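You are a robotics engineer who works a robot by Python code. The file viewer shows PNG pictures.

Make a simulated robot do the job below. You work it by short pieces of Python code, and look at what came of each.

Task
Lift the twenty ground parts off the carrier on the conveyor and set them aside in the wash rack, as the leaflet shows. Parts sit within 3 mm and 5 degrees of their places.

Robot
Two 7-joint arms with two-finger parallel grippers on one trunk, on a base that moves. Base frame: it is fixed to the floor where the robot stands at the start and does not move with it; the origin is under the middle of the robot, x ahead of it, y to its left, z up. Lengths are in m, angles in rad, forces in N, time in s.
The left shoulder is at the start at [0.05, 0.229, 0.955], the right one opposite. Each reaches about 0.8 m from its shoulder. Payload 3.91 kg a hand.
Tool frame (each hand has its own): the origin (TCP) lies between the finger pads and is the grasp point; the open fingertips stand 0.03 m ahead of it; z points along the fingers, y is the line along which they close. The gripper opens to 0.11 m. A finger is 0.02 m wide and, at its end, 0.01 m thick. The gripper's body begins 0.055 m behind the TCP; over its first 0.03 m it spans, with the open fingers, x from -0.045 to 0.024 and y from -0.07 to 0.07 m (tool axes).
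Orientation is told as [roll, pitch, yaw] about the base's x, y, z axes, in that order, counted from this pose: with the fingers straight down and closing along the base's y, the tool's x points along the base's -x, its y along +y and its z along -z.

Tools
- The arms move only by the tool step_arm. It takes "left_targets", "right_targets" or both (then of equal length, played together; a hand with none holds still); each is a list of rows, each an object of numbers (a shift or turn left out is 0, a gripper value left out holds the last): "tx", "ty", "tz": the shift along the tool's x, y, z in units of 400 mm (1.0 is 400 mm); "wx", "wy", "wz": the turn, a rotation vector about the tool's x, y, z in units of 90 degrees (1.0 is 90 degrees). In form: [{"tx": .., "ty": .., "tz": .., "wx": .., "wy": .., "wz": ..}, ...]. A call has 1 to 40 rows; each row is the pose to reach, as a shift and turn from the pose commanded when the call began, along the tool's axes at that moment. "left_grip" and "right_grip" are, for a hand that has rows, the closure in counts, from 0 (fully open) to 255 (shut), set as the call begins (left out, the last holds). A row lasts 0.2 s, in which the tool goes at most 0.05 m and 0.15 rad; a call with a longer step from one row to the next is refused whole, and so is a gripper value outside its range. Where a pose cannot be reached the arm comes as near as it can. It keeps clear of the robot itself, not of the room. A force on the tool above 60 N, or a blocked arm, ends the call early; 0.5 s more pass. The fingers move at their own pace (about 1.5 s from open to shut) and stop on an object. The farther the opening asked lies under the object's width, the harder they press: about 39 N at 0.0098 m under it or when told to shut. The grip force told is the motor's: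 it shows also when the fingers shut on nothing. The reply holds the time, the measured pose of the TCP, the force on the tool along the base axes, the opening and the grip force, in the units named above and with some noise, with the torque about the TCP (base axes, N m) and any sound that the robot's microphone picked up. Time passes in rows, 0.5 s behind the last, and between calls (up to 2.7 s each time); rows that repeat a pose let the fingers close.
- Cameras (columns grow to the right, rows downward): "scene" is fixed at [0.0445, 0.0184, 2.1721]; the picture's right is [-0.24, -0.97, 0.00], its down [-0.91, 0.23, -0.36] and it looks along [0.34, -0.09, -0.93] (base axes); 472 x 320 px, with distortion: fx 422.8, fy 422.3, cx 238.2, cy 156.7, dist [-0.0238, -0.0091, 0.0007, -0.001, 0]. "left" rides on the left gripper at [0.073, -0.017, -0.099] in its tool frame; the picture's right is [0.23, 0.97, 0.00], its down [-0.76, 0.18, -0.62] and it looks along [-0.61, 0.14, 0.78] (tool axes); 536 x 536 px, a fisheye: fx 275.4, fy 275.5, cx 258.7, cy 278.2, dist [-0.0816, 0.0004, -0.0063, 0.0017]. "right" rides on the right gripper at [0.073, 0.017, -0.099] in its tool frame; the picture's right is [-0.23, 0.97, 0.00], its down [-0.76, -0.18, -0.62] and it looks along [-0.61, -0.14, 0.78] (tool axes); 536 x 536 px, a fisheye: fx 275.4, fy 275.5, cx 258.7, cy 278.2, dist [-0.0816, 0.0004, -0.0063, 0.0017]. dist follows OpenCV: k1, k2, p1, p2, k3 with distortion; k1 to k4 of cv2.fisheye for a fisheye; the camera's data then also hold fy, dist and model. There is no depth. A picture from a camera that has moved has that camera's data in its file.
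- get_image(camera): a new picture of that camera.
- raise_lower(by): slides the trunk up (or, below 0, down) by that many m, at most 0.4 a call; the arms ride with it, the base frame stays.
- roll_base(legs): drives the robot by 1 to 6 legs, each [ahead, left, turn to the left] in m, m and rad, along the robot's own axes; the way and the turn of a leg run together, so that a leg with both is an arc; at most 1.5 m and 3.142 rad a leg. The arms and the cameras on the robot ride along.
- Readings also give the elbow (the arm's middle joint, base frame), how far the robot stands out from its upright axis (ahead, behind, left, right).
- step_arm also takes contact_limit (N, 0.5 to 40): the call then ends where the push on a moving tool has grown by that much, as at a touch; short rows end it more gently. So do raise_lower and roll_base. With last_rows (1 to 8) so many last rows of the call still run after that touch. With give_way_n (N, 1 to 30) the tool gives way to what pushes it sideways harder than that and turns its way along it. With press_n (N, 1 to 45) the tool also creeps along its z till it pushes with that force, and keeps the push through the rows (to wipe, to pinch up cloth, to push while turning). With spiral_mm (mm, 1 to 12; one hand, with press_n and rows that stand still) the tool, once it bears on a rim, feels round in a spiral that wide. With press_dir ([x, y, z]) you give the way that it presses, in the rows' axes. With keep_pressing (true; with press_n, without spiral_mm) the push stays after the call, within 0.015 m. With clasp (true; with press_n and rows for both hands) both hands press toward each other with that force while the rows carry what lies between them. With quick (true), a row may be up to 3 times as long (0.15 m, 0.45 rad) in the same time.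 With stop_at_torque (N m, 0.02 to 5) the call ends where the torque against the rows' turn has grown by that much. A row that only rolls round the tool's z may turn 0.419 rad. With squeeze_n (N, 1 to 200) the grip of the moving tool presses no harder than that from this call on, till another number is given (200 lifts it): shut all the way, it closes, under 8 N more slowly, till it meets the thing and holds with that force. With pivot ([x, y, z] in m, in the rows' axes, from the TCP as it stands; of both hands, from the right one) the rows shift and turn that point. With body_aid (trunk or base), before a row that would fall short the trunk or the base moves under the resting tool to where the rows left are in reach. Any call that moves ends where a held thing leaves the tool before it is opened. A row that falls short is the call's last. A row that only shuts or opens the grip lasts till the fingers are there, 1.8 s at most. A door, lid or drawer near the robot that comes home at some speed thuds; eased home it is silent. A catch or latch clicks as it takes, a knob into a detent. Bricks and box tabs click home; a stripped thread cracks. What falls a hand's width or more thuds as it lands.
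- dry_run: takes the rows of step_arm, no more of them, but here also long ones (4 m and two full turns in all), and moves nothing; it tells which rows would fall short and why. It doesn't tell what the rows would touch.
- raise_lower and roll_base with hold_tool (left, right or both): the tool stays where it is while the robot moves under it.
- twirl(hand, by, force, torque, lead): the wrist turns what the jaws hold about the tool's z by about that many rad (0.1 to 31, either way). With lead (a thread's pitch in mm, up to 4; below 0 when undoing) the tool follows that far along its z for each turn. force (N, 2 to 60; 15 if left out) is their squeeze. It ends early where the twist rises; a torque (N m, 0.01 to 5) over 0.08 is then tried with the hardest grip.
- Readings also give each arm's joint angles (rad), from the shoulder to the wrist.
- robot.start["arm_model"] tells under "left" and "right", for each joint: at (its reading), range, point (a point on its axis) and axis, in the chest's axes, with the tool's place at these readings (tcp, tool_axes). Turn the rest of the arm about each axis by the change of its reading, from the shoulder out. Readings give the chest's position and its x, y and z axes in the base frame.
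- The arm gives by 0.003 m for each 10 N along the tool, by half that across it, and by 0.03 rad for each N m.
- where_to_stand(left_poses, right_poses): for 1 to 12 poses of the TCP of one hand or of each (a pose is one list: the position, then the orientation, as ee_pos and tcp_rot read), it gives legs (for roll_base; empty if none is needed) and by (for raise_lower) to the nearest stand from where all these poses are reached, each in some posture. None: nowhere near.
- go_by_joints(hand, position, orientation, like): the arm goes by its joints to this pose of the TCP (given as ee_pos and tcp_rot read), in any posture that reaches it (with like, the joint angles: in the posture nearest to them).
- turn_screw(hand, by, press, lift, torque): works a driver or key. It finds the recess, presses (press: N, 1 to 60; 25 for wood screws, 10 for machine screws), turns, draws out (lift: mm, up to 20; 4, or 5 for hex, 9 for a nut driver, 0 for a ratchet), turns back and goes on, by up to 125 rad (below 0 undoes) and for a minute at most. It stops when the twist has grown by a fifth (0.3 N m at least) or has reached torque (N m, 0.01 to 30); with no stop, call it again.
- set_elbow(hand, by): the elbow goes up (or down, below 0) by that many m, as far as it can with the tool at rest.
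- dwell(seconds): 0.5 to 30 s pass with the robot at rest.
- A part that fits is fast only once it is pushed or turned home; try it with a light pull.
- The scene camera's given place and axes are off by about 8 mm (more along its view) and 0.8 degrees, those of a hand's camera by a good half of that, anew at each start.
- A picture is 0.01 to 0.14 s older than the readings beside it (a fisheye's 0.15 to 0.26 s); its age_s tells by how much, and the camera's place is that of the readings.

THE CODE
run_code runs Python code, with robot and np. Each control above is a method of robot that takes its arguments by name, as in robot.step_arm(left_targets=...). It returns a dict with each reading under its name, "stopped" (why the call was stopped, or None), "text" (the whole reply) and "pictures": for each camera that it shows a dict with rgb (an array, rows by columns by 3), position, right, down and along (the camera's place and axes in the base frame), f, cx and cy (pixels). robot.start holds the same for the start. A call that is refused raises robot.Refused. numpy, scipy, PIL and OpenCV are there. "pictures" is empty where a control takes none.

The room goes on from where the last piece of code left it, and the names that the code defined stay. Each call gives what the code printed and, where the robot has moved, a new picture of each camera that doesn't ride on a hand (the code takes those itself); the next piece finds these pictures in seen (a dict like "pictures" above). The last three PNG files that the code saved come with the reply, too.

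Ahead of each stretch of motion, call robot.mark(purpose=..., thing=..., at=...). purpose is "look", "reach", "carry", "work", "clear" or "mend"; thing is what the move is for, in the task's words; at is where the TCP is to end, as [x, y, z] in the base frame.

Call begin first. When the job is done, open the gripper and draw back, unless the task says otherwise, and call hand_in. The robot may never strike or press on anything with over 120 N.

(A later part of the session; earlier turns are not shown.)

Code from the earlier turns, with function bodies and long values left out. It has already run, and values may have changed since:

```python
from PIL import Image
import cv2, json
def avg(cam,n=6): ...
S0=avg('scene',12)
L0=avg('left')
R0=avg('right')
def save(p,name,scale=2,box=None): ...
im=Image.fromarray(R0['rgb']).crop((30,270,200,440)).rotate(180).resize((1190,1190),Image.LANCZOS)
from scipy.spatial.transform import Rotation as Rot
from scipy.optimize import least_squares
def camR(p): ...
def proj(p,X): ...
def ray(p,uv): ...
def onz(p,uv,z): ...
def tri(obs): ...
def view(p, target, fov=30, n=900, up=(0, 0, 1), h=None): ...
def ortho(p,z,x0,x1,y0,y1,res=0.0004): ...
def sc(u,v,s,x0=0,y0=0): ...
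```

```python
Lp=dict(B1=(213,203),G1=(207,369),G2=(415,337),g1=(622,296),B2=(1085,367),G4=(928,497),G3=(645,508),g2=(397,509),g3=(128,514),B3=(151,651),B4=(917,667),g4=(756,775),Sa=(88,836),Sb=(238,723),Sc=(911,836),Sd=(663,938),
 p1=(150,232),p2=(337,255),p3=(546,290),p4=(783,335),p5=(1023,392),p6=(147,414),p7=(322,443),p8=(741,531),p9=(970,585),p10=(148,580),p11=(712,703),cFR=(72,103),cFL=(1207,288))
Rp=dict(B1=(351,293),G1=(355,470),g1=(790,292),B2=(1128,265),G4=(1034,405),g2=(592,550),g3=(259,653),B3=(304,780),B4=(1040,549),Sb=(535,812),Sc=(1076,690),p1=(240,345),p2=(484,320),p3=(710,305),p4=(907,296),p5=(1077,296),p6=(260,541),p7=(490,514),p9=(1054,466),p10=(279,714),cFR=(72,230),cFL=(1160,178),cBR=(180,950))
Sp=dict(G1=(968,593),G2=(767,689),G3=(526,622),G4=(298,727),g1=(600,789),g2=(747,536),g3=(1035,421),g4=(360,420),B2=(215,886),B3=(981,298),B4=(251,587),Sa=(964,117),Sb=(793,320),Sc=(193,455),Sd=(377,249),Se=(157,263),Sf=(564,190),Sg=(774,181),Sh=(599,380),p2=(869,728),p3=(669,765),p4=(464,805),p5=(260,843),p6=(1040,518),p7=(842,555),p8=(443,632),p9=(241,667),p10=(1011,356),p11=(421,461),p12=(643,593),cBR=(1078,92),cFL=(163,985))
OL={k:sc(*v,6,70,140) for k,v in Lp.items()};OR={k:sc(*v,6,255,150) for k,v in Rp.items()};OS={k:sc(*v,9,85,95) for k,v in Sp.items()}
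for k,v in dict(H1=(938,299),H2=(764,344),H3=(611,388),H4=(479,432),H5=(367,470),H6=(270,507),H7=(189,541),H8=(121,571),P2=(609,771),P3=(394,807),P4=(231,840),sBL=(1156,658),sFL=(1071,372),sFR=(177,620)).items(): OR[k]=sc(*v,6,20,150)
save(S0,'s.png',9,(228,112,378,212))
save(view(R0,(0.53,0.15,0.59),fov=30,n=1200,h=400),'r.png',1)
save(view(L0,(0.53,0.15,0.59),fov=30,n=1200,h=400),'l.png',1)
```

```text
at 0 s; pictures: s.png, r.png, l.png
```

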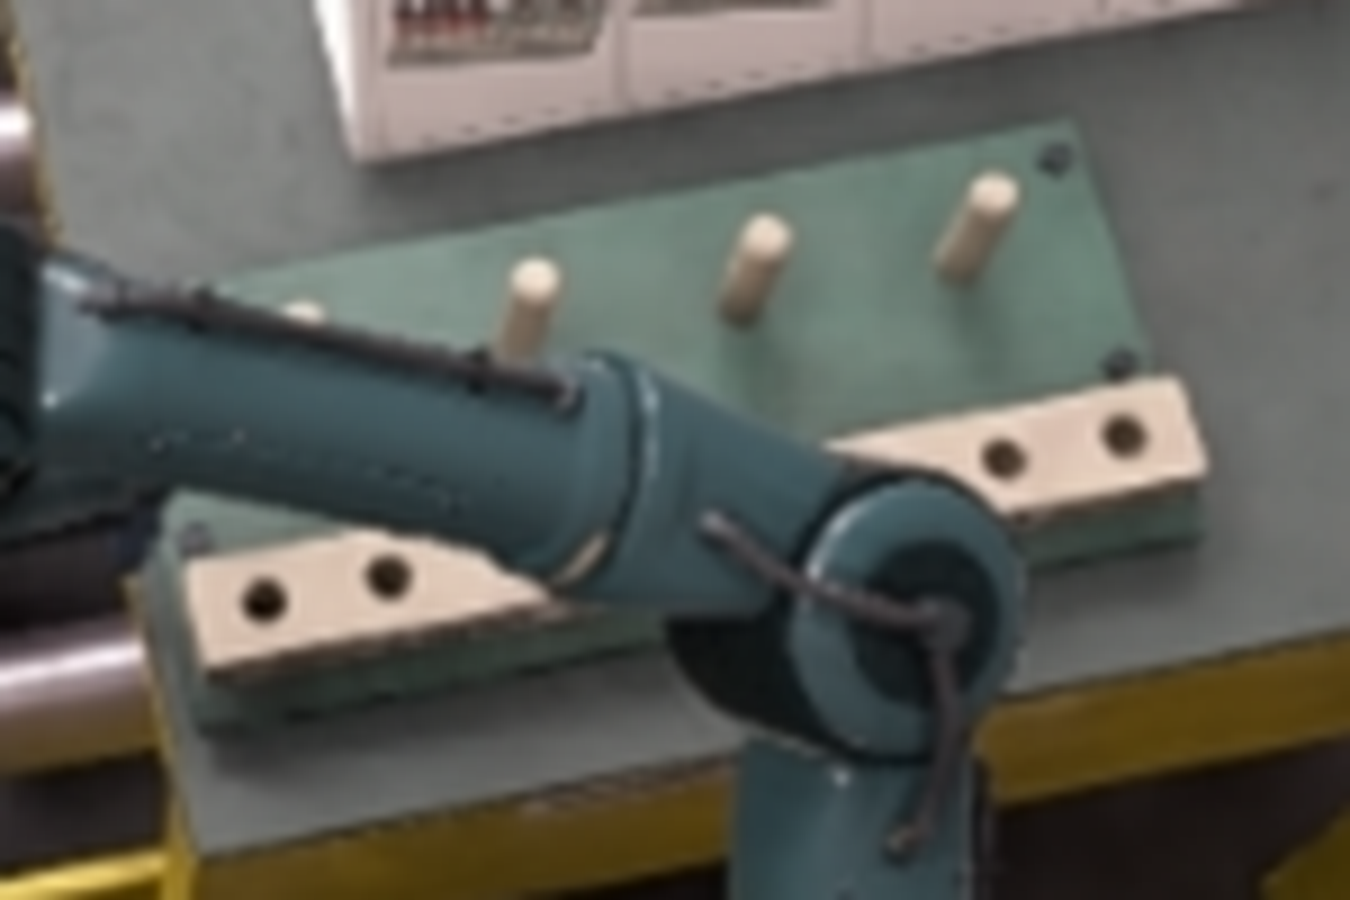

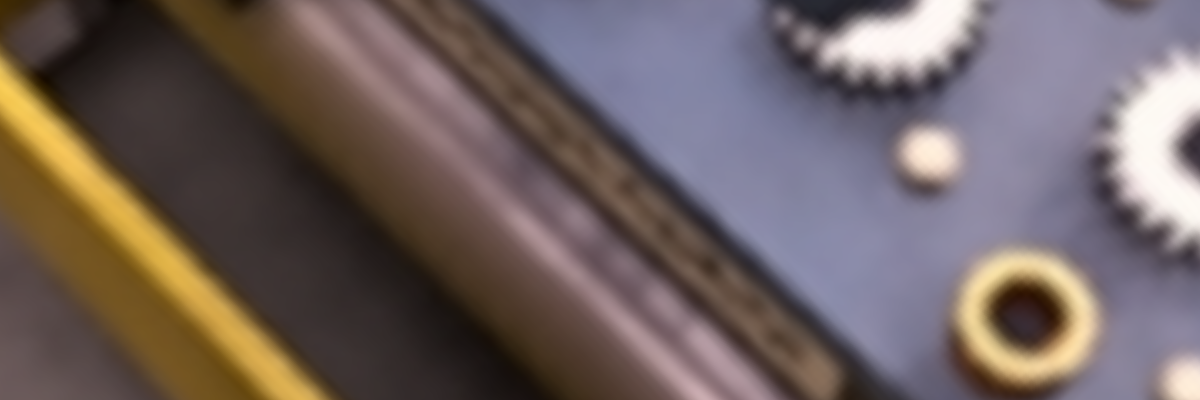

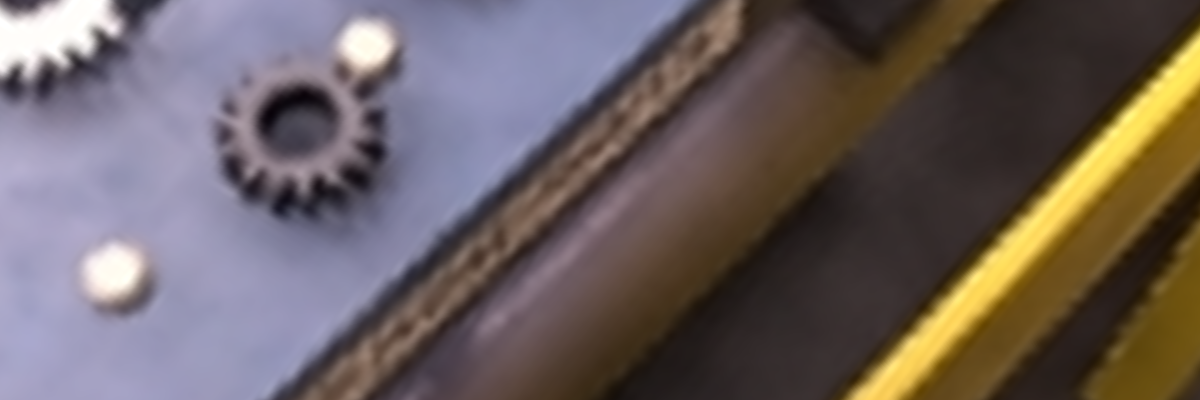

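```python
for k,v in dict(H1=(264,600),H2=(388,577),H7=(1003,458),H8=(1123,435),P2=(535,280),P3=(767,236),P4=(994,193),sFL=(196,539),sFR=(1120,364)).items(): OS[k]=sc(*v,9,228,112)
# furniture and leaflet
OS['lfBL']=sc(358,163,9,228,112);OR['lfBL']=sc(915,825,6,20,150)
OS['lfBR']=sc(1228,822,10,255,28);OR['lfBR']=sc(175,922,6,20,150)
OS['lfTR']=sc(1340,48,10,255,28);OR['lfTR']=np.array([200-1060/7,440-215/7])
OS['tFL']=sc(198,857,9,228,112);OR['tFL']=sc(398,270,2)
OS['cvFL']=sc(194,731,3);OL['cvFL']=sc(705,326,2);OR['cvFL']=sc(937,284,2)
def corr(p,d):
    q=dict(p);M=camR(p);M2=M@Rot.from_rotvec(d[3:]).as_matrix()
    q['position']=p['position']+M@d[:3];q['right'],q['down'],q['along']=M2.T;return q
cams=[(L0,OL),(R0,OR),(S0,OS)]
names=[k for k in sorted(set(OL)|set(OR)|set(OS)) if sum(k in o for _,o in cams)>=2]
X0=np.array([tri([(p,o[k]) for p,o in cams if k in o])[0] for k in names])
grp=[[k for k in names if k[0]==c] for c in 'GgBpHP']+[['cFR','cFL','cBR'],['lfBL','lfBR','tFL']]
def res(x):
    X=x[18:].reshape(-1,3);r=[]
    for i,(p,o) in enumerate(cams):
        d=x[6*i:6*i+6];q=corr(p,d);ks=[j for j,k in enumerate(names) if k in o]
        r.append(((proj(q,X[ks])-np.array([o[names[j]] for j in ks]))/0.3).ravel())
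        s=(0.003,0.005) if i<2 else (0.007,0.009)
        r.append(d[:3]/s[0]);r.append(d[3:]/s[1])
    for g in grp:
        z=np.array([X[names.index(k),2] for k in g]);r.append((z-z.mean())/0.0005)
    return np.concatenate(r)
sol=least_squares(res,np.r_[np.zeros(18),X0.ravel()],loss='soft_l1')
print(sol.x[:18].reshape(3,6),np.sqrt(np.mean(sol.fun**2)))
M0={k:v for k,v in zip(names,sol.x[18:].reshape(-1,3))}
dL,dR,dS=sol.x[:18].reshape(3,6)
Lc,Rc,Sc=corr(L0,dL),corr(R0,dR),corr(S0,dS)
for k,v in M0.items(): print(k,v)
for k in ('Se','Sf','Sg','Sh'): print(k,onz(Sc,OS[k],M0['Sa' if k in('Se','Sf') else 'Sc'][2]))
print('lfTL',onz(Sc,sc(80,250,10,255,28),M0['lfTR'][2]))
print('feet',tri([(Lc,sc(420,100,2)),(Rc,sc(622,115,2))]))
print('leg',tri([(Lc,sc(305,190,2)),(Sc,sc(742,724,3))]),tri([(Rc,sc(475,237,2)),(Sc,sc(742,724,3))]))
print('bin',onz(Sc,[sc(1180,832,3),sc(1060,930,3)],0.3))
```

```text
[[ 0.0011 -0.0013  0.0004  0.0031 -0.0008  0.0063]
 [-0.0007  0.0016 -0.0004 -0.0003  0.0039 -0.0093]
 [-0.0007 -0.0011  0.0014 -0.0039  0.0151  0.0095]] 0.5099416035245384
B1 [0.559  0.0369 0.6426]
B2 [0.5792 0.3611 0.6426]
B3 [ 0.7606 -0.0053  0.6426]
B4 [0.7077 0.3257 0.6427]
G1 [0.6298 0.0305 0.6359]
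G2 [0.6087 0.123  0.6359]
G3 [0.6646 0.2169 0.6359]
G4 [0.6418 0.3183 0.636 ]
H1 [ 0.4521 -0.1704  0.7878]
H2 [ 0.4492 -0.2194  0.7879]
H7 [ 0.4348 -0.4645  0.7879]
H8 [ 0.432  -0.513   0.7878]
P2 [ 0.5386 -0.3011  0.8266]
P3 [ 0.533  -0.3926  0.8265]
P4 [ 0.5283 -0.4847  0.8267]
Sa [ 0.8164 -0.0162  0.7042]
Sb [0.7396 0.0744 0.7066]
Sc [0.7574 0.3342 0.6781]
Sd [0.8333 0.2428 0.6763]
cBR [ 0.8619 -0.0705  0.621 ]
cFL [0.5501 0.3955 0.6209]
cFR [ 0.5266 -0.0498  0.6209]
cvFL [0.4654 0.5897 0.5058]
g1 [0.5831 0.2009 0.636 ]
g2 [0.6797 0.1172 0.6361]
g3 [ 0.7001 -0.0148  0.6361]
g4 [0.7752 0.2697 0.6361]
lfBL [ 0.6355 -0.2657  0.7464]
lfBR [ 0.6102 -0.6925  0.7463]
lfTR [ 0.7641 -0.7036  1.0133]
p1 [ 0.5779 -0.0022  0.6275]
p10 [ 0.7365 -0.0115  0.6276]
p11 [0.7514 0.2482 0.6275]
p2 [0.583  0.0848 0.6274]
p3 [0.5884 0.1708 0.6276]
p4 [0.5932 0.2578 0.6274]
p5 [0.5988 0.3435 0.6276]
p6 [ 0.6574 -0.0069  0.6274]
p7 [0.6619 0.0798 0.6275]
p8 [0.6724 0.2525 0.6275]
p9 [0.6782 0.339  0.6275]
sFL [ 0.4934 -0.1565  0.7529]
sFR [ 0.4691 -0.534   0.758 ]
tFL [ 0.3729 -0.1203  0.7462]
Se [[0.8358 0.3298 0.7042]]
Sf [[0.826  0.1568 0.7042]]
Sg [[0.8211 0.0702 0.6781]]
Sh [[0.7475 0.1613 0.6781]]
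lfTL [[ 0.7916 -0.2737  1.0133]]
feet (array([0.2193, 0.1535, 0.3399]), [array([ 0. , -0.1]), array([0. , 0.1])])
leg (array([ 0.3873, -0.1455, -0.0584]), [array([ 0.9, -1.2]), array([ 0.2, -1.3])]) (array([ 0.4247, -0.1627, -0.3533]), [array([-0.2,  0.1]), array([-0.2,  0.1])])
bin [[ 0.0158 -0.6849  0.3   ]
 [-0.0642 -0.4713  0.3   ]]
at 0 s; pictures: none, as the robot has not moved
```

```python
print('post top',tri([(Rc,sc(1045,648,2)),(Sc,sc(25,420,3))]),tri([(Rc,sc(1062,620,2)),(Sc,sc(40,385,3))]))
print('post foot',tri([(Rc,sc(918,470,2)),(Lc,sc(605,540,2))]))
print('cab',onz(Lc,sc(893,552,2),0), tri([(Lc,sc(893,552,2)),(Sc,sc(17,640,3))]))
for z in (0,0.5,0.8,1.0,1.2,1.4): print(z,onz(Sc,[sc(17,145,3),sc(17,640,3)],z))
print('rail', onz(Sc,[sc(194,731,3),sc(400,688,3),sc(735,622,3)],0.506), onz(Rc,[sc(440,278,2),sc(680,255,2),sc(937,284,2)],0.506))
save(L0,'l.png',6,(90,0,290,130));save(R0,'r.png',6,(150,0,350,150));save(S0,'s.png',6,(0,170,260,320))
rs=[robot.get_image(camera='right') for i in range(8)]
print(rs[0].keys()); print(np.array([r['pictures']['right']['position'] for r in rs]))
```

```text
post top (array([0.7636, 0.5665, 0.9293]), [array([  5.2, -10.2]), array([ 3.9, -8.9])]) (array([0.756 , 0.5629, 0.9376]), [array([-1.7,  4.3]), array([-1. ,  3.6])])
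post foot (array([0.7983, 0.5578, 0.5179]), [array([0.1, 1.3]), array([ 0.4, -1.4])])
cab [[0.964 1.756 0.   ]] (array([0.494 , 0.6085, 0.9241]), [array([-1.1,  2.2]), array([0. , 1.2])])
0 [[1.8725 0.9772 0.    ]
 [0.8322 1.0453 0.    ]]
0.5 [[1.4519 0.7565 0.5   ]
 [0.6512 0.8089 0.5   ]]
0.8 [[1.1995 0.624  0.8   ]
 [0.5426 0.667  0.8   ]]
1.0 [[1.0313 0.5357 1.    ]
 [0.4702 0.5724 1.    ]]
1.2 [[0.8631 0.4474 1.2   ]
 [0.3978 0.4779 1.2   ]]
1.4 [[0.6948 0.3591 1.4   ]
 [0.3254 0.3833 1.4   ]]
rail [[ 0.4682  0.5903  0.506 ]
 [ 0.4561  0.3209  0.506 ]
 [ 0.4301 -0.1287  0.506 ]] [[ 0.4169 -0.1336  0.506 ]
 [ 0.4387  0.1478  0.506 ]
 [ 0.4653  0.5893  0.506 ]]
dict_keys(['stopped', 'text', 'taken', 'pictures'])
[[ 0.341  -0.0226  1.1421]
 [ 0.341  -0.0226  1.1421]
 [ 0.341  -0.0226  1.1421]
 [ 0.341  -0.0226  1.1421]
 [ 0.341  -0.0226  1.1421]
 [ 0.341  -0.0226  1.1421]
 [ 0.341  -0.0226  1.1421]
 [ 0.341  -0.0226  1.1421]]
at 0 s; pictures: l.png, r.png, s.png
```

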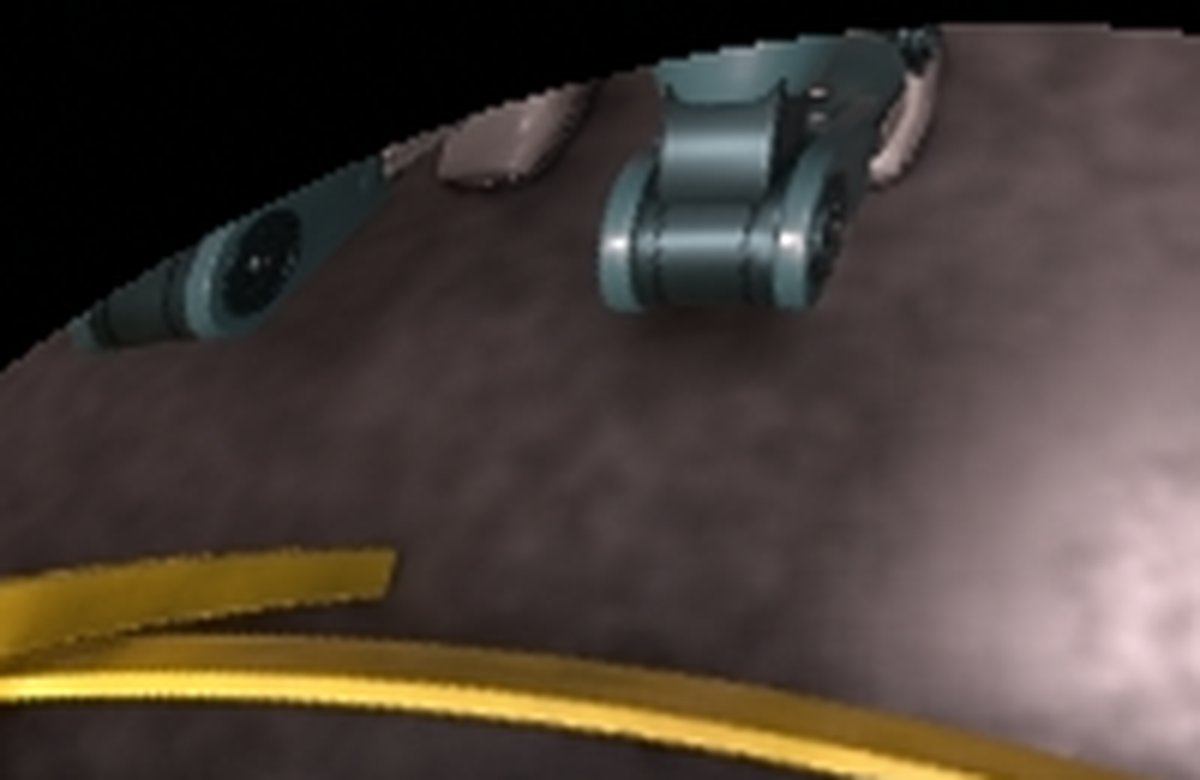

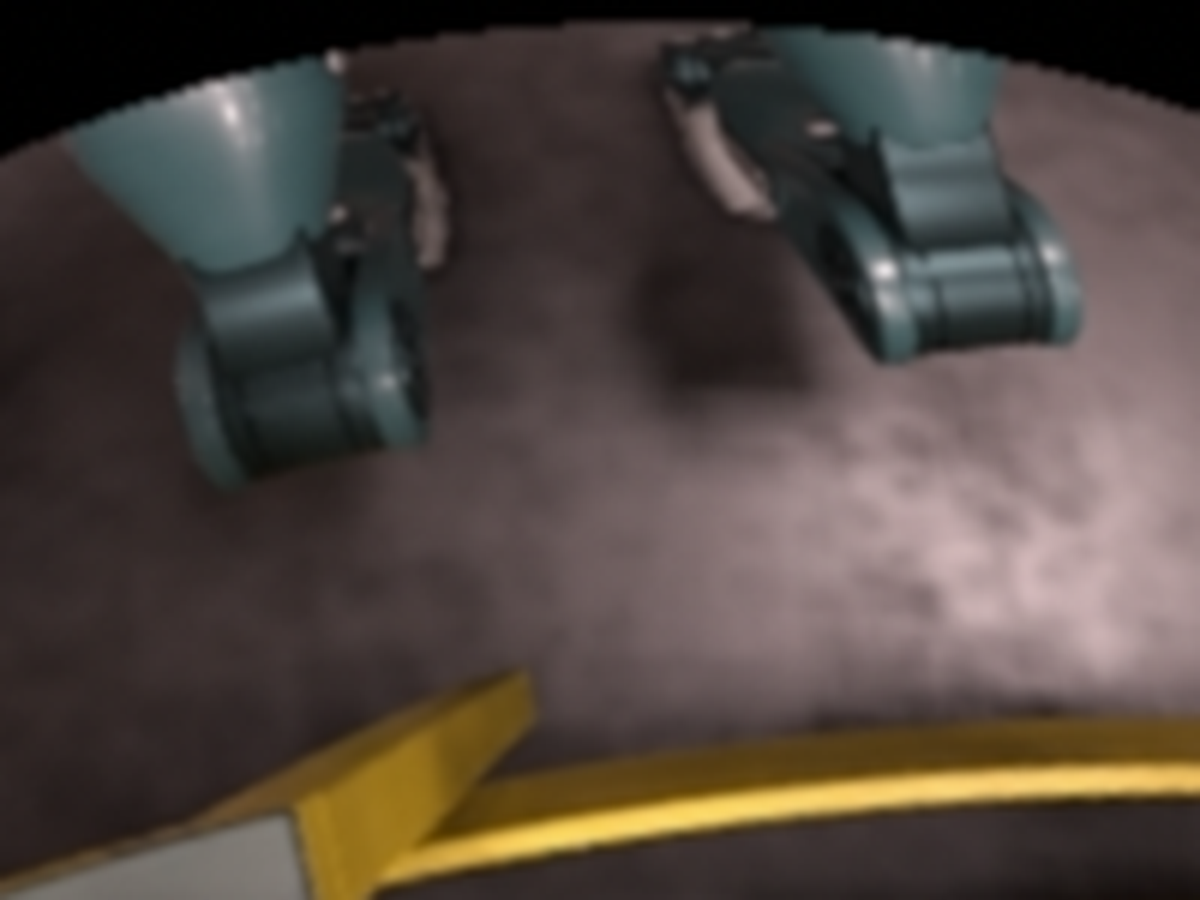

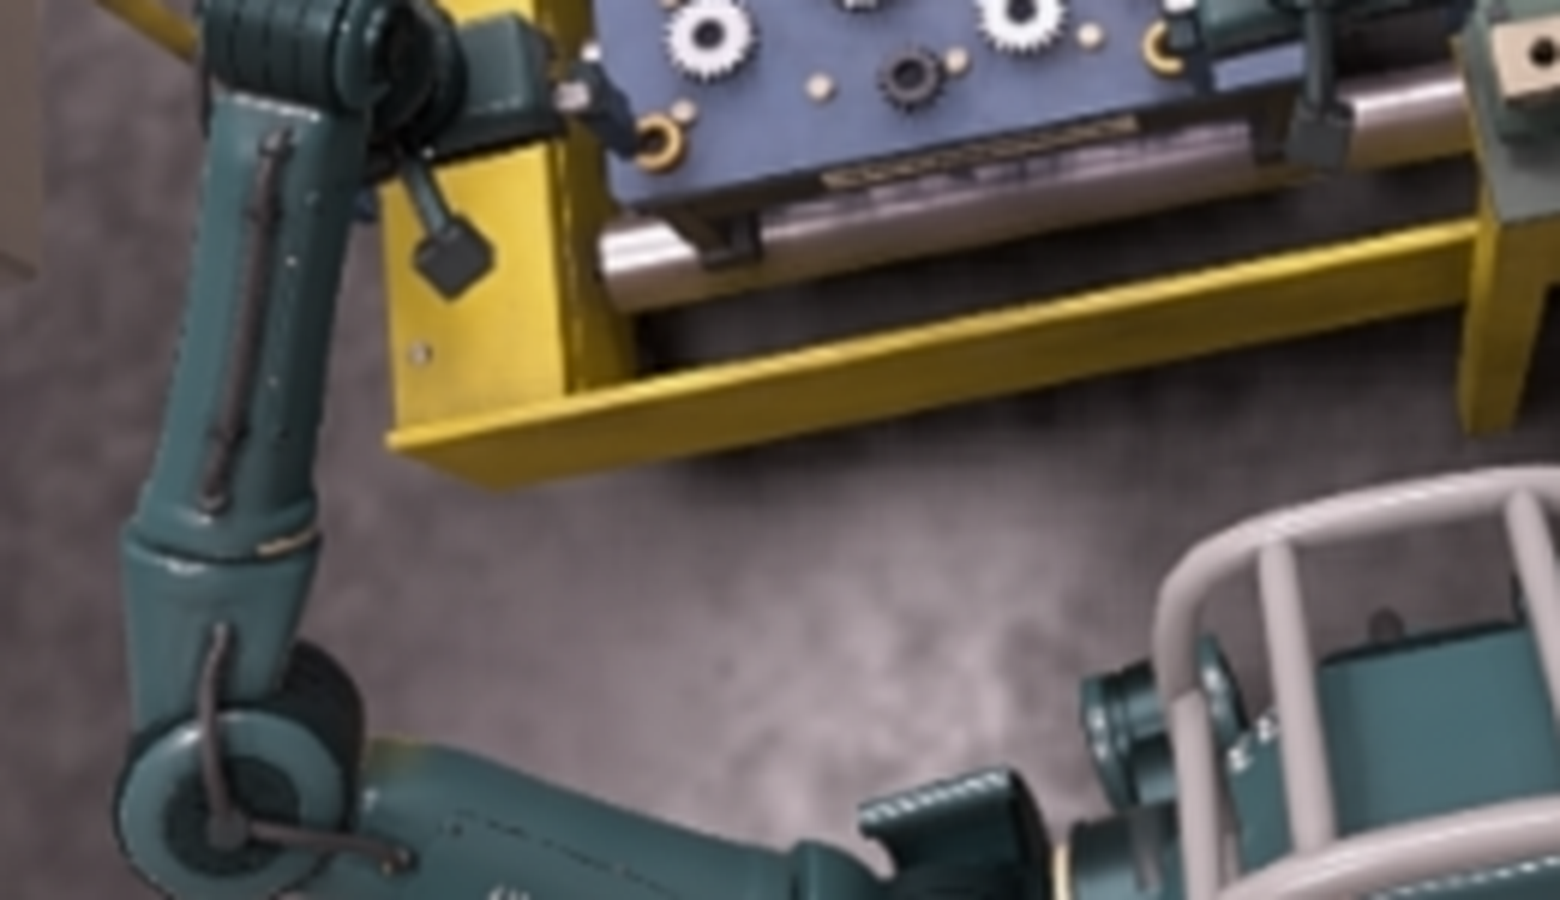

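```python
for k in ('Se','Sf','Sg','Sh'): M0[k]=onz(Sc,OS[k],M0['Sa' if k in('Se','Sf') else 'Sc'][2])[0]
M0['p12']=onz(Sc,OS['p12'],0.6275)[0]
M0['P1']=2*M0['P2']-M0['P3']
for i in range(3,7): M0['H%d'%i]=M0['H1']+(M0['H8']-M0['H1'])*(i-1)/7
AM=robot.start['arm_model']['right']
AX=np.array(AM['axis']);AX/=np.linalg.norm(AX,axis=1)[:,None];PT=np.array(AM['point']);Q0=np.array(AM['at']);RNG=np.array(AM['range'])
T0=np.array(AM['tcp']);RT0=np.array(AM['tool_axes']).T
def rodr(a,t):
    K=np.array([[0,-a[2],a[1]],[a[2],0,-a[0]],[-a[1],a[0],0]]);return np.eye(3)+np.sin(t)*K+(1-np.cos(t))*K@K
def fk(q,full=False):
    R=np.eye(3);t=np.zeros(3);ax=[];pt=[]
    for i in range(7):
        ax.append(R@AX[i]);pt.append(R@PT[i]+t)
        Ri=rodr(AX[i],q[i]-Q0[i]);t=t+R@(PT[i]-Ri@PT[i]);R=R@Ri
    p=R@T0+t;Rt=R@RT0
    if full:
        J=np.array([np.r_[np.cross(a,p-c),a] for a,c in zip(ax,pt)]).T
        return p,Rt,J,pt
    return p,Rt
RREF=np.diag([-1.,1,-1])
def Rrpy(r): return Rot.from_euler('xyz',r).as_matrix()@RREF
def Ryt(yaw,tilt=0): return Rrpy([0,-np.radians(tilt),np.radians(yaw)])
print(Ryt(0,25)[:,2])
def ik(p,R,q,stand,it=60,mid=0.0):
    Rb=Rot.from_euler('z',stand[2]).as_matrix();pc=Rb.T@(p-np.array([stand[0],stand[1],stand[3]]));Rc_=Rb.T@R
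    q=q.copy()
    for i in range(it):
        a,b,J,pt=fk(q,True);e=np.r_[pc-a,0.2*Rot.from_matrix(Rc_@b.T).as_rotvec()]
        if np.linalg.norm(e)<1e-4: break
        J=J*np.r_[1,1,1,.2,.2,.2][:,None];w=np.ones(7)
        for _ in range(3):
            dq=w*(J.T@np.linalg.solve((J*w)@J.T+1e-4*np.eye(6),e))
            bad=((q+dq<RNG[:,0])|(q+dq>RNG[:,1]))&(w>0.5)
            if not bad.any(): break
            w[bad]=1e-3
        s=min(1,0.3/(np.abs(dq).max()+1e-9));q=np.clip(q+s*dq,RNG[:,0],RNG[:,1])
    return q,np.linalg.norm(e),Rb@pt[3]+np.array([stand[0],stand[1],stand[3]])
RAD=dict(G=0.029,g=0.021,B=0.017,p=0.007,S=0.018)
def clear(M,k,yaw,gone=(),gap=0.007):
    c=M[k][:2];a=np.radians(yaw);ex=np.array([np.cos(a),np.sin(a)]);ey=np.array([-np.sin(a),np.cos(a)]);best=(1,None)
    r0=RAD[k[0]]
    for j,v in M.items():
        if j==k or j in gone or j[0] not in RAD or j[:2]=='sF': continue
        d=v[:2]-c;u=abs(d@ex);w=abs(d@ey);th=0.012 if j[0]!='S' else 0.024
        du=max(u-0.011,0);dw=max(w-(r0+gap+th),r0-w,0)
        dd=np.hypot(du,dw)-RAD[j[0]]
        if dd<best[0]: best=(dd,j)
    return best
for k in ['G1','G2','G3','G4','B1','B2','B3','B4','g1','g2','g3','g4']:
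    gone=[] if k[0]=='G' else ['G1','G2','G3','G4']+(['B1','B2','B3','B4'] if k[0]=='g' else [])
    print(k,' '.join('%d:%d'%(y,clear(M0,k,y,gone)[0]*1000) for y in range(-75,91,15)))
def pose_list(p,yaw,tilt=0): return [float(x) for x in p]+[0,-np.radians(tilt),np.radians(yaw)]
ps=[pose_list(np.r_[M0[k][:2],0.654],0) for k in ('g4','B2','B3','B4')]+[pose_list(np.r_[M0[k][:2],z],0) for k in ('P1','P4') for z in (0.79,0.88)]
print(robot.where_to_stand(right_poses=ps)['text'])
```

```text
[ 0.4226  0.     -0.9063]
G1 -75:5 -60:6 -45:2 -30:3 -15:3 0:9 15:-1 30:-7 45:-7 60:0 75:5 90:5
G2 -75:2 -60:2 -45:-7 -30:-7 -15:-3 0:2 15:-3 30:-3 45:1 60:4 75:1 90:2
G3 -75:13 -60:9 -45:1 -30:-6 -15:-7 0:-7 15:-5 30:4 45:14 60:21 75:15 90:12
G4 -75:-7 -60:-7 -45:-6 -30:3 -15:11 0:19 15:16 30:6 45:-5 60:-5 75:-4 90:0
B1 -75:22 -60:13 -45:8 -30:10 -15:9 0:1 15:0 30:0 45:0 60:6 75:14 90:21
B2 -75:4 -60:9 -45:14 -30:11 -15:6 0:1 15:-3 30:-7 45:-7 60:-7 75:-6 90:0
B3 -75:-7 -60:-7 -45:-5 -30:0 -15:4 0:9 15:14 30:9 45:2 60:-8 75:-9 90:-10
B4 -75:-15 -60:-11 -45:0 -30:9 -15:16 0:11 15:7 30:0 45:-6 60:-7 75:-7 90:-16
g1 -75:19 -60:13 -45:7 -30:1 -15:-5 0:-7 15:-7 30:-7 45:0 60:5 75:11 90:17
g2 -75:10 -60:5 -45:-4 -30:-5 -15:-6 0:0 15:3 30:2 45:2 60:3 75:4 90:14
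g3 -75:-7 -60:-2 -45:5 -30:11 -15:17 0:24 15:21 30:14 45:6 60:-3 75:-5 90:-7
g4 -75:-3 -60:-7 -45:-7 -30:-7 -15:0 0:-3 15:-3 30:-4 45:-4 60:-6 75:-6 90:0
legs: [[0.075, 0.075, 0.0], [0.0, 0.0, 1.047]]
by: 0.0
at 0 s; pictures: scene
```

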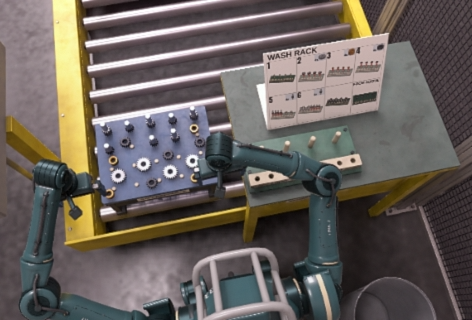

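```python
import time
SH=np.array([0.05,-0.229,0])
# table of wrist place against elbow angle
def sub1(a,u,v):
    u=u-a*(u@a);v=v-a*(v@a);return np.arctan2(a@np.cross(u,v),u@v)
def sub2(a1,a2,u,v):
    c=a1@a2;al=(c*(a2@u)-a1@v)/(c*c-1);be=(c*(a1@v)-a2@u)/(c*c-1);n=np.cross(a1,a2)
    g2=(u@u-al*al-be*be-2*al*be*c)/(n@n)
    if g2<0: g2=0
    return [(sub1(a1,z,v),sub1(a2,u,z)) for z in (al*a1+be*a2+s*np.sqrt(g2)*n for s in (1,-1))]
def three(a1,a2,a3,R):
    out=[]
    for t1,t2 in sub2(a1,a2,a3,R@a3):
        Rr=(rodr(a1,t1)@rodr(a2,t2)).T@R;x=np.cross(a3,a2);out.append((t1,t2,sub1(a3,x,Rr@x)))
    return out
W0=PT[5];q4s=np.linspace(0.45,2.513,200)
Wq=np.array([PT[3]+rodr(AX[3],t-Q0[3])@(W0-PT[3])-SH for t in q4s]);Wd=np.linalg.norm(Wq,axis=1)
print('max reach',max(np.linalg.norm(PT[3]+rodr(AX[3],t-Q0[3])@(W0-PT[3])-SH) for t in np.linspace(0,1,50)),Wd[0],Wd[-1])
def wrapq(q,i): 
    m=RNG[i].mean();return (q-m+np.pi)%(2*np.pi)-np.pi+m
def allik(p,R,stand,n=36):
    Rb=rodr(np.array([0,0,1.]),stand[2]);pc=Rb.T@(p-np.array([stand[0],stand[1],stand[3]]));Rc_=Rb.T@R
    w=pc-0.19*Rc_[:,2]-SH;d=np.linalg.norm(w)
    if d>Wd[0] or d<Wd[-1]: return d,[]
    q4=np.interp(-d,-Wd,q4s);w0=PT[3]+rodr(AX[3],q4-Q0[3])@(W0-PT[3])-SH
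    a=np.cross(w0,w);R0_=rodr(a/np.linalg.norm(a),np.arctan2(np.linalg.norm(a),w0@w));out=[]
    for s in np.linspace(-np.pi,np.pi,n,endpoint=False):
        Rs=rodr(w/d,s)@R0_;Rw=(Rs@rodr(AX[3],q4-Q0[3])).T@Rc_@RT0.T
        for A in three(AX[0],AX[1],AX[2],Rs):
            qa=[wrapq(A[i]+Q0[i],i) for i in range(3)]
            if min(min(qa[i]-RNG[i,0],RNG[i,1]-qa[i]) for i in range(3))<0: continue
            for B in three(AX[4],AX[5],AX[6],Rw):
                q=np.array(qa+[q4]+[wrapq(B[i]+Q0[4+i],4+i) for i in range(3)])
                m=np.minimum(q-RNG[:,0],RNG[:,1]-q).min()
                if m>=0: out.append((m,q,Rb@(SH+Rs@(PT[3]-SH))+np.array([stand[0],stand[1],stand[3]])))
    return d,out
YAW=dict(G1=0,G2=0,G3=50,G4=0,B1=-20,B2=-40,B3=15,B4=-15,g1=-60,g2=15,g3=0,g4=-15)
keys=[(k,np.r_[M0[k][:2],0.653],Ryt(YAW[k])) for k in ('B2','B3','B4','g4','G3','B1','g1')]
keys+=[(k,np.r_[M0[k][:2],0.68],Ryt(y,25)) for k,y in (('Se',20),('Sa',0))]
keys+=[(k+'%.2f'%z,np.r_[M0[k][:2],z],Ryt(-30)) for k in ('P1','P4') for z in (0.79,0.89)]
keys+=[(k+'%.2f'%z,np.r_[M0[k][:2],z],Ryt(-50,25)) for k in ('H1','H8') for z in (0.83,0.90)]
t=time.time()
for st in [(0.13,0.2,20,0.955),(0.13,0.2,20,0.92),(0.13,0.16,30,0.955),(0.13,0.16,30,0.92),(0.12,0.12,40,0.955),(0.12,0.12,40,0.92),(0.16,0.24,10,0.955),(0.1,0.09,55,0.955)]:
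    stand=(st[0],st[1],np.radians(st[2]),st[3]);Rb=rodr(np.array([0,0,1.]),stand[2])
    kn=[Rb@np.array([0.22+0.47*(0.955-st[3]),y,0])+[st[0],st[1],0] for y in (-0.21,-0.1)]
    print(st,'shoulder',(Rb@SH)[:2]+st[:2],'knee',kn[0][:2],kn[1][:2])
    s=''
    for k,p,R in keys:
        d,o=allik(p,R,stand);o=[x for x in o if x[1][5]<0 and x[1][2]<0.5]
        s+=' %s %.3f/%.2f'%(k,d,max([x[0] for x in o],default=-1))
    print(s)
print(time.time()-t)
```

```text
max reach 0.6113730317035094 0.6036082674935206 0.22677332201050815
(0.13, 0.2, 20, 0.955) shoulder [0.2553 0.0019] knee [0.4086 0.0779] [0.3709 0.1813]
 B2 0.496/0.60 B3 0.518/0.70 B4 0.567/0.57 g4 0.595/0.55 G3 0.476/0.70 B1 0.326/0.36 g1 0.399/0.47 Se 0.597/0.50 Sa 0.492/0.92 P10.79 0.359/0.50 P10.89 0.379/0.43 P40.79 0.558/0.61 P40.89 0.572/0.49 H10.83 0.189/-1.00 H10.90 0.217/-1.00 H80.83 0.473/0.25 H80.90 0.485/0.28
(0.13, 0.2, 20, 0.92) shoulder [0.2553 0.0019] knee [0.424  0.0835] [0.3864 0.1869]
 B2 0.490/0.59 B3 0.511/0.64 B4 0.562/0.58 g4 0.590/0.60 G3 0.469/0.65 B1 0.315/0.32 g1 0.391/0.45 Se 0.592/0.53 Sa 0.486/0.85 P10.79 0.363/0.51 P10.89 0.392/0.33 P40.79 0.561/0.58 P40.89 0.580/0.44 H10.83 0.200/-1.00 H10.90 0.238/0.04 H80.83 0.477/0.27 H80.90 0.494/0.31
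(0.13, 0.16, 30, 0.955) shoulder [ 0.2878 -0.0133] knee [0.4255 0.0881] [0.3705 0.1834]
 B2 0.487/0.64 B3 0.486/0.71 B4 0.551/0.72 g4 0.575/0.68 G3 0.456/0.71 B1 0.298/0.26 g1 0.382/0.39 Se 0.578/0.73 Sa 0.460/0.88 P10.79 0.324/0.34 P10.89 0.346/0.26 P40.79 0.530/0.41 P40.89 0.544/0.37 H10.83 0.155/-1.00 H10.90 0.189/-1.00 H80.83 0.450/0.39 H80.90 0.463/0.32
(0.13, 0.16, 30, 0.92) shoulder [ 0.2878 -0.0133] knee [0.4398 0.0964] [0.3848 0.1916]
 B2 0.481/0.64 B3 0.479/0.64 B4 0.545/0.67 g4 0.569/0.64 G3 0.448/0.65 B1 0.286/0.22 g1 0.373/0.34 Se 0.572/0.75 Sa 0.453/0.84 P10.79 0.328/0.33 P10.89 0.360/0.26 P40.79 0.533/0.38 P40.89 0.553/0.35 H10.83 0.169/-1.00 H10.90 0.212/-1.00 H80.83 0.455/0.35 H80.90 0.473/0.29
(0.12, 0.12, 40, 0.955) shoulder [ 0.3055 -0.0233] knee [0.4235 0.1005] [0.3528 0.1848]
 B2 0.485/0.60 B3 0.469/0.70 B4 0.544/0.72 g4 0.565/0.68 G3 0.446/0.70 B1 0.284/0.21 g1 0.374/0.33 Se 0.569/0.85 Sa 0.443/0.86 P10.79 0.304/0.13 P10.89 0.328/0.15 P40.79 0.513/0.49 P40.89 0.527/0.36 H10.83 0.136/-1.00 H10.90 0.173/-1.00 H80.83 0.437/0.34 H80.90 0.450/0.18
(0.12, 0.12, 40, 0.92) shoulder [ 0.3055 -0.0233] knee [0.4361 0.1111] [0.3654 0.1954]
 B2 0.478/0.59 B3 0.462/0.62 B4 0.538/0.66 g4 0.559/0.65 G3 0.439/0.63 B1 0.272/0.16 g1 0.365/0.29 Se 0.563/0.84 Sa 0.436/0.83 P10.79 0.309/0.13 P10.89 0.342/0.10 P40.79 0.516/0.47 P40.89 0.537/0.32 H10.83 0.152/-1.00 H10.90 0.199/-1.00 H80.83 0.442/0.26 H80.90 0.461/0.13
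(0.16, 0.24, 10, 0.955) shoulder [0.249  0.0232] knee [0.4131 0.0714] [0.394  0.1797]
 B2 0.486/0.50 B3 0.524/0.71 B4 0.561/0.47 g4 0.592/0.46 G3 0.472/0.73 B1 0.330/0.38 g1 0.395/0.51 Se 0.592/0.40 Sa 0.499/0.95 P10.79 0.377/0.57 P10.89 0.396/0.46 P40.79 0.580/0.61 P40.89 0.593/0.45 H10.83 0.206/-1.00 H10.90 0.233/0.02 H80.83 0.495/0.44 H80.90 0.506/0.45
(0.1, 0.09, 55, 0.955) shoulder [ 0.3163 -0.0004] knee [0.3982 0.1498] [0.3081 0.2129]
 B2 0.461/0.56 B3 0.458/0.86 B4 0.522/0.71 g4 0.544/0.71 G3 0.426/0.67 B1 0.270/0.15 g1 0.353/0.33 Se 0.547/0.94 Sa 0.433/0.78 P10.79 0.310/-1.00 P10.89 0.334/-1.00 P40.79 0.529/0.06 P40.89 0.543/0.08 H10.83 0.145/-1.00 H10.90 0.181/-1.00 H80.83 0.458/0.25 H80.90 0.470/0.05
9.272108316421509
at 0 s; pictures: none, as the robot has not moved
```

```python
print('knee centre',tri([(Lc,sc(257,263,6,90,0)),(Rc,sc(402,352,6,150,0))]))
print('rail bottom',[ (z,onz(Sc,sc(500,490,6,0,170),z)[0]) for z in (0.3,0.35,0.4)])
class St: pass
st=St();st.r=robot.start;st.log=[]
def meas(r,h='right'): return np.array(r[h+'_ee_pos']),Rrpy(r[h+'_tcp_rot'])
st.p,st.R=meas(robot.start)
def rows_from(p0,R0_,poses):
    rows=[]
    for p,R in poses:
        t=R0_.T@(p-p0)/0.4;w=Rot.from_matrix(R0_.T@R).as_rotvec()/(np.pi/2)
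        rows.append(dict(tx=float(t[0]),ty=float(t[1]),tz=float(t[2]),wx=float(w[0]),wy=float(w[1]),wz=float(w[2])))
    return rows
def path(pts,Ra,Rb,vmax=0.045,wmax=0.12,acc=0.014,rad=0.05,rot=(0,1),vend=None):
    # polyline with rounded corners, eased speed; the turn is spread over the share 'rot' of the way
    pts=[np.array(p,float) for p in pts];P=[pts[0]]
    for i in range(1,len(pts)-1):
        a,b,c=pts[i-1],pts[i],pts[i+1];l1=np.linalg.norm(b-a);l2=np.linalg.norm(c-b)
        rr=rad[i-1] if np.ndim(rad) else rad
        r1=min(rr,l1*(0.95 if i==1 else 0.5));r2=min(rr,l2*(0.95 if i==len(pts)-2 else 0.5))
        s=b+(a-b)/l1*r1;e=b+(c-b)/l2*r2
        for t in np.linspace(0,1,15): P.append((1-t)**2*s+2*t*(1-t)*b+t*t*e)
    P.append(pts[-1]);P=np.array(P);S=np.r_[0,np.cumsum(np.linalg.norm(np.diff(P,axis=0),axis=1)+1e-9)];L=S[-1]
    rv=Rot.from_matrix(Ra.T@Rb).as_rotvec();A=np.linalg.norm(rv)
    ss=np.linspace(0,L,600);u=np.clip((ss/L-rot[0])/(rot[1]-rot[0]),0,1);u=0.5*u+0.5*u*u*(3-2*u)
    v=np.minimum(vmax,wmax/(np.abs(np.gradient(u,ss))*A+1e-9))
    if vend: v=np.where(ss>L-vend[0],np.minimum(v,vend[1]),v)
    v[0]=v[-1]=min(0.003,vmax);ds=ss[1]
    for i in range(1,600): v[i]=min(v[i],np.sqrt(v[i-1]**2+2*acc*ds))
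    for i in range(598,-1,-1): v[i]=min(v[i],np.sqrt(v[i+1]**2+2*acc*ds))
    T=np.r_[0,np.cumsum(2*ds/(v[1:]+v[:-1]))];n=max(1,int(np.ceil(T[-1])));out=[]
    for t in np.arange(1,n+1)/n*T[-1]:
        s=np.interp(t,T,ss);out.append((np.array([np.interp(s,S,P[:,k]) for k in range(3)]),Ra@Rot.from_rotvec(rv*np.interp(s,ss,u)).as_matrix()))
    return out
pl,Rl=meas(robot.start,'left')
lrows=rows_from(pl,Rl,path([pl,(0.32,0.347,1.0)],Rl,Rl))
print(len(lrows),robot.dry_run(left_targets=lrows)['text'])
```

```text
knee centre (array([ 0.1767, -0.1053,  0.3642]), [array([ 0.2, -0.7]), array([0.2, 0.8])])
rail bottom [(0.3, array([0.4656, 0.5866, 0.3   ])), (0.35, array([0.4543, 0.5714, 0.35  ])), (0.4, array([0.4431, 0.5562, 0.4   ]))]
6 every row is in reach
at 0 s; pictures: scene
```

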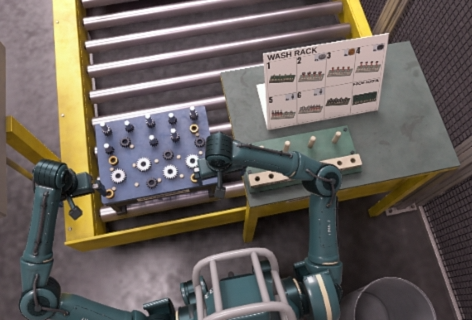

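```python
robot.mark(purpose='clear',thing='idle left hand, away from the cabinet',at=[0.32,0.347,1.0])
r=robot.step_arm(left_targets=lrows)
print(r['stopped'],r['left_ee_pos'],r['right_ee_pos'],r['right_tcp_rot'],r['chest position'],r['left_elbow'])
R0b=avg('right',3)
th=0.4;V=np.array([[np.sin(th),np.cos(th)-1],[1-np.cos(th),np.sin(th)]])/th
w=np.array([0.115,0.19]);l1=np.linalg.solve(V,0.45*w);l2=rodr(np.array([0,0,1.]),-th)[:2,:2]@(0.55*w)
robot.mark(purpose='reach',thing='ground parts on the carrier',at=[0.513,0.316,1.045])
r=robot.roll_base(legs=[[float(l1[0]),float(l1[1]),th],[float(l2[0]),float(l2[1]),0.0]])
print(r['text'],r['pictures'].keys())
R1=avg('right',4);save(R1,'r.png',2);print({k:v for k,v in R1.items() if k!='rgb'})
```

```text
None [0.32, 0.3458, 1.0029] [0.4161, -0.0395, 1.0451] [-0.002, 0.001, 0.001] [-0.0003, -0.0, 0.954] [0.1117, 0.5156, 1.0532]
time_s: 4.4
left_ee_pos: [0.2801, 0.6297, 1.0022]
left_tcp_rot: [0.0, -0.001, 0.391]
left_force: [0.2, 1.4, -0.9]
left_wrist_torque: [0.02, -0.02, 0.09]
left_width: 0.1101
left_gripper_force: 0.1
left_joint angles: [2.616, 1.241, -1.953, 1.939, 2.117, -2.019, 0.759]
left_elbow: [0.0256, 0.7087, 1.0542]
right_ee_pos: [0.5151, 0.31, 1.0445]
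right_tcp_rot: [0.0, 0.0, 0.391]
right_force: [0.2, 0.4, 0.2]
right_wrist_torque: [-0.01, 0.0, -0.02]
right_width: 0.1103
right_gripper_force: 0.0
right_joint angles: [2.051, 0.258, -1.307, 1.37, 1.99, -2.012, 1.271]
right_elbow: [0.5209, 0.042, 1.1001]
trunk travel left (down, up): [-0.174, 0.329]
robot x, y, heading: [0.1152, 0.1891, 0.39]
stands out: [0.46, 0.295, 0.583, 0.357]
chest position: [0.1162, 0.1897, 0.9552]
chest axes: [[0.9245, 0.3811, -0.0001], [-0.3811, 0.9245, -0.0001], [0.0001, 0.0001, 1.0]] dict_keys([])
{'position': array([0.4398, 0.2974, 1.1431]), 'right': array([-0.1596,  0.9872, -0.0014]), 'down': array([0.7715, 0.1256, 0.6237]), 'along': array([ 0.6158,  0.0985, -0.7817]), 'f': 275.4, 'cx': 258.7, 'cy': 278.2, 'fy': 275.5, 'dist': array([-0.0816,  0.0004, -0.0063,  0.0017]), 'model': 'fisheye', 'age_s': 0.237}
at 4 s; pictures: scene, r.png
```

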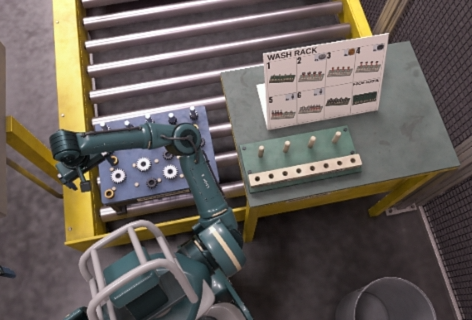

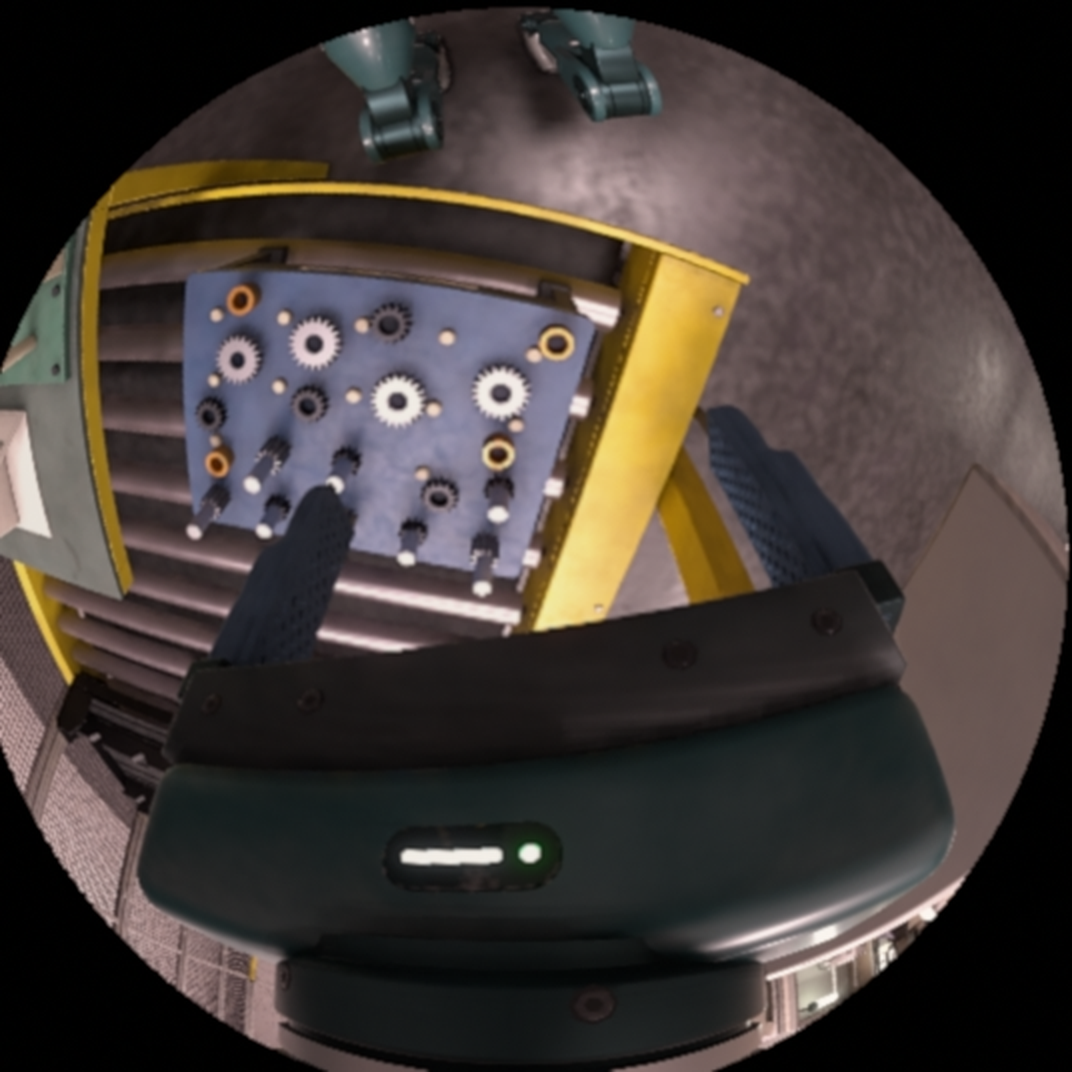

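```python
from scipy.ndimage import map_coordinates, gaussian_filter1d
st.r=r;st.p,st.R=meas(r)
S1=avg('scene',8)
def gray(p): 
    if 'g' not in p: p['g']=p['rgb'].astype(float)@np.array([.4,.4,.2])
    return p['g']
def circ(p,X,r0,pol,dr=0.004,n=48,it=3,mask=None,img=None,ax=None):
    # pol +1: dark inside, bright outside. Circle lies in the plane normal to ax (default z)
    X=np.array(X,float);g=gray(p) if img is None else img
    e1,e2=(np.array([1.,0,0]),np.array([0,1.,0])) if ax is None else ax
    an=np.linspace(0,2*np.pi,n,endpoint=False);U=np.cos(an)[:,None]*e1+np.sin(an)[:,None]*e2;r_=r0
    for i in range(it):
        rs=np.linspace(max(r_-dr,0.0005),r_+dr,41);P=X+U[:,None,:]*rs[None,:,None]
        uv=proj(p,P.reshape(-1,3));I=map_coordinates(g,[uv[:,1],uv[:,0]],order=3 if False else 1).reshape(n,-1)
        G=pol*gaussian_filter1d(I,2.5,axis=1,order=1,mode='nearest');j=G.argmax(1);w=G.max(1)
        Gp=np.clip(G-0.6*w[:,None],0,None)*(np.abs(np.arange(41)[None]-j[:,None])<=8);re=(Gp*rs).sum(1)/(Gp.sum(1)+1e-9)
        ok=(j>1)&(j<39)&(w>0.35*np.percentile(w,75))
        if mask is not None: ok&=mask(an)
        if ok.sum()<10: return None
        pts=np.stack([np.cos(an)*re,np.sin(an)*re],1)[ok]
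        s=least_squares(lambda x:np.linalg.norm(pts-x[:2],axis=1)-x[2],[0,0,r_],loss='cauchy',f_scale=0.0003)
        X=X+s.x[0]*e1+s.x[1]*e2;r_=s.x[2];dr=max(dr*0.7,0.0022)
    return dict(X=X,r=r_,rms=np.sqrt(np.mean(np.minimum(s.fun**2,1e-6))),n=ok.sum()/n,w=np.median(w[ok]),uv=proj(p,X)[0])
R1c=corr(R1,dR)
for k in [k for k in M0 if k[0] in 'GgBS']:
    c=circ(R1c,M0[k],0.009,1 if k[0]!='S' else -1,dr=0.006)
    if c: print(k,(c['X']-M0[k])[:2]*1000,'r %.4f rms %.4f n %.2f w %.1f'%(c['r'],c['rms'],c['n'],c['w']))
save(ortho(R1c,0.636,0.51,0.89,-0.09,0.41,0.0004),'o.png',1)
save(S1,'s.png',9,(228,112,378,212))
```

```text
B1 [-0.8548 -6.3721] r 0.0094 rms 0.0005 n 1.00 w 2.9
B2 [-1.279  -5.9606] r 0.0101 rms 0.0003 n 1.00 w 4.5
B3 [-0.669  -7.2265] r 0.0092 rms 0.0006 n 1.00 w 2.5
B4 [-0.9041 -6.3579] r 0.0095 rms 0.0005 n 1.00 w 4.3
G1 [-1.3688 -6.9598] r 0.0094 rms 0.0004 n 1.00 w 3.5
G2 [-0.6568 -6.7641] r 0.0096 rms 0.0004 n 1.00 w 4.4
G3 [-0.4533 -7.8977] r 0.0096 rms 0.0004 n 1.00 w 4.7
G4 [-1.1703 -6.744 ] r 0.0099 rms 0.0004 n 1.00 w 4.7
Sa [-0.636  -6.7353] r 0.0097 rms 0.0007 n 1.00 w 2.8
Sb [ 0.0325 -4.7023] r 0.0096 rms 0.0005 n 1.00 w 2.9
Sc [-1.0362 -6.5356] r 0.0101 rms 0.0005 n 1.00 w 3.4
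Sd [-0.4009 -6.6925] r 0.0099 rms 0.0006 n 1.00 w 3.2
g1 [-0.4294 -7.4559] r 0.0102 rms 0.0004 n 1.00 w 2.0
g2 [-0.197  -6.8028] r 0.0098 rms 0.0005 n 1.00 w 2.2
g3 [-0.0317 -6.4381] r 0.0091 rms 0.0004 n 1.00 w 1.6
g4 [-0.0865 -6.5858] r 0.0099 rms 0.0004 n 1.00 w 2.7
Se [ 1.0163 -6.0812] r 0.0101 rms 0.0006 n 1.00 w 3.5
Sf [-0.9555 -4.3025] r 0.0099 rms 0.0007 n 0.67 w 0.1
Sg [-0.1186 -6.9237] r 0.0101 rms 0.0007 n 1.00 w 3.1
Sh [ 0.2744 -1.7037] r 0.0058 rms 0.0007 n 0.88 w 3.5
at 4 s; pictures: o.png, s.png
```

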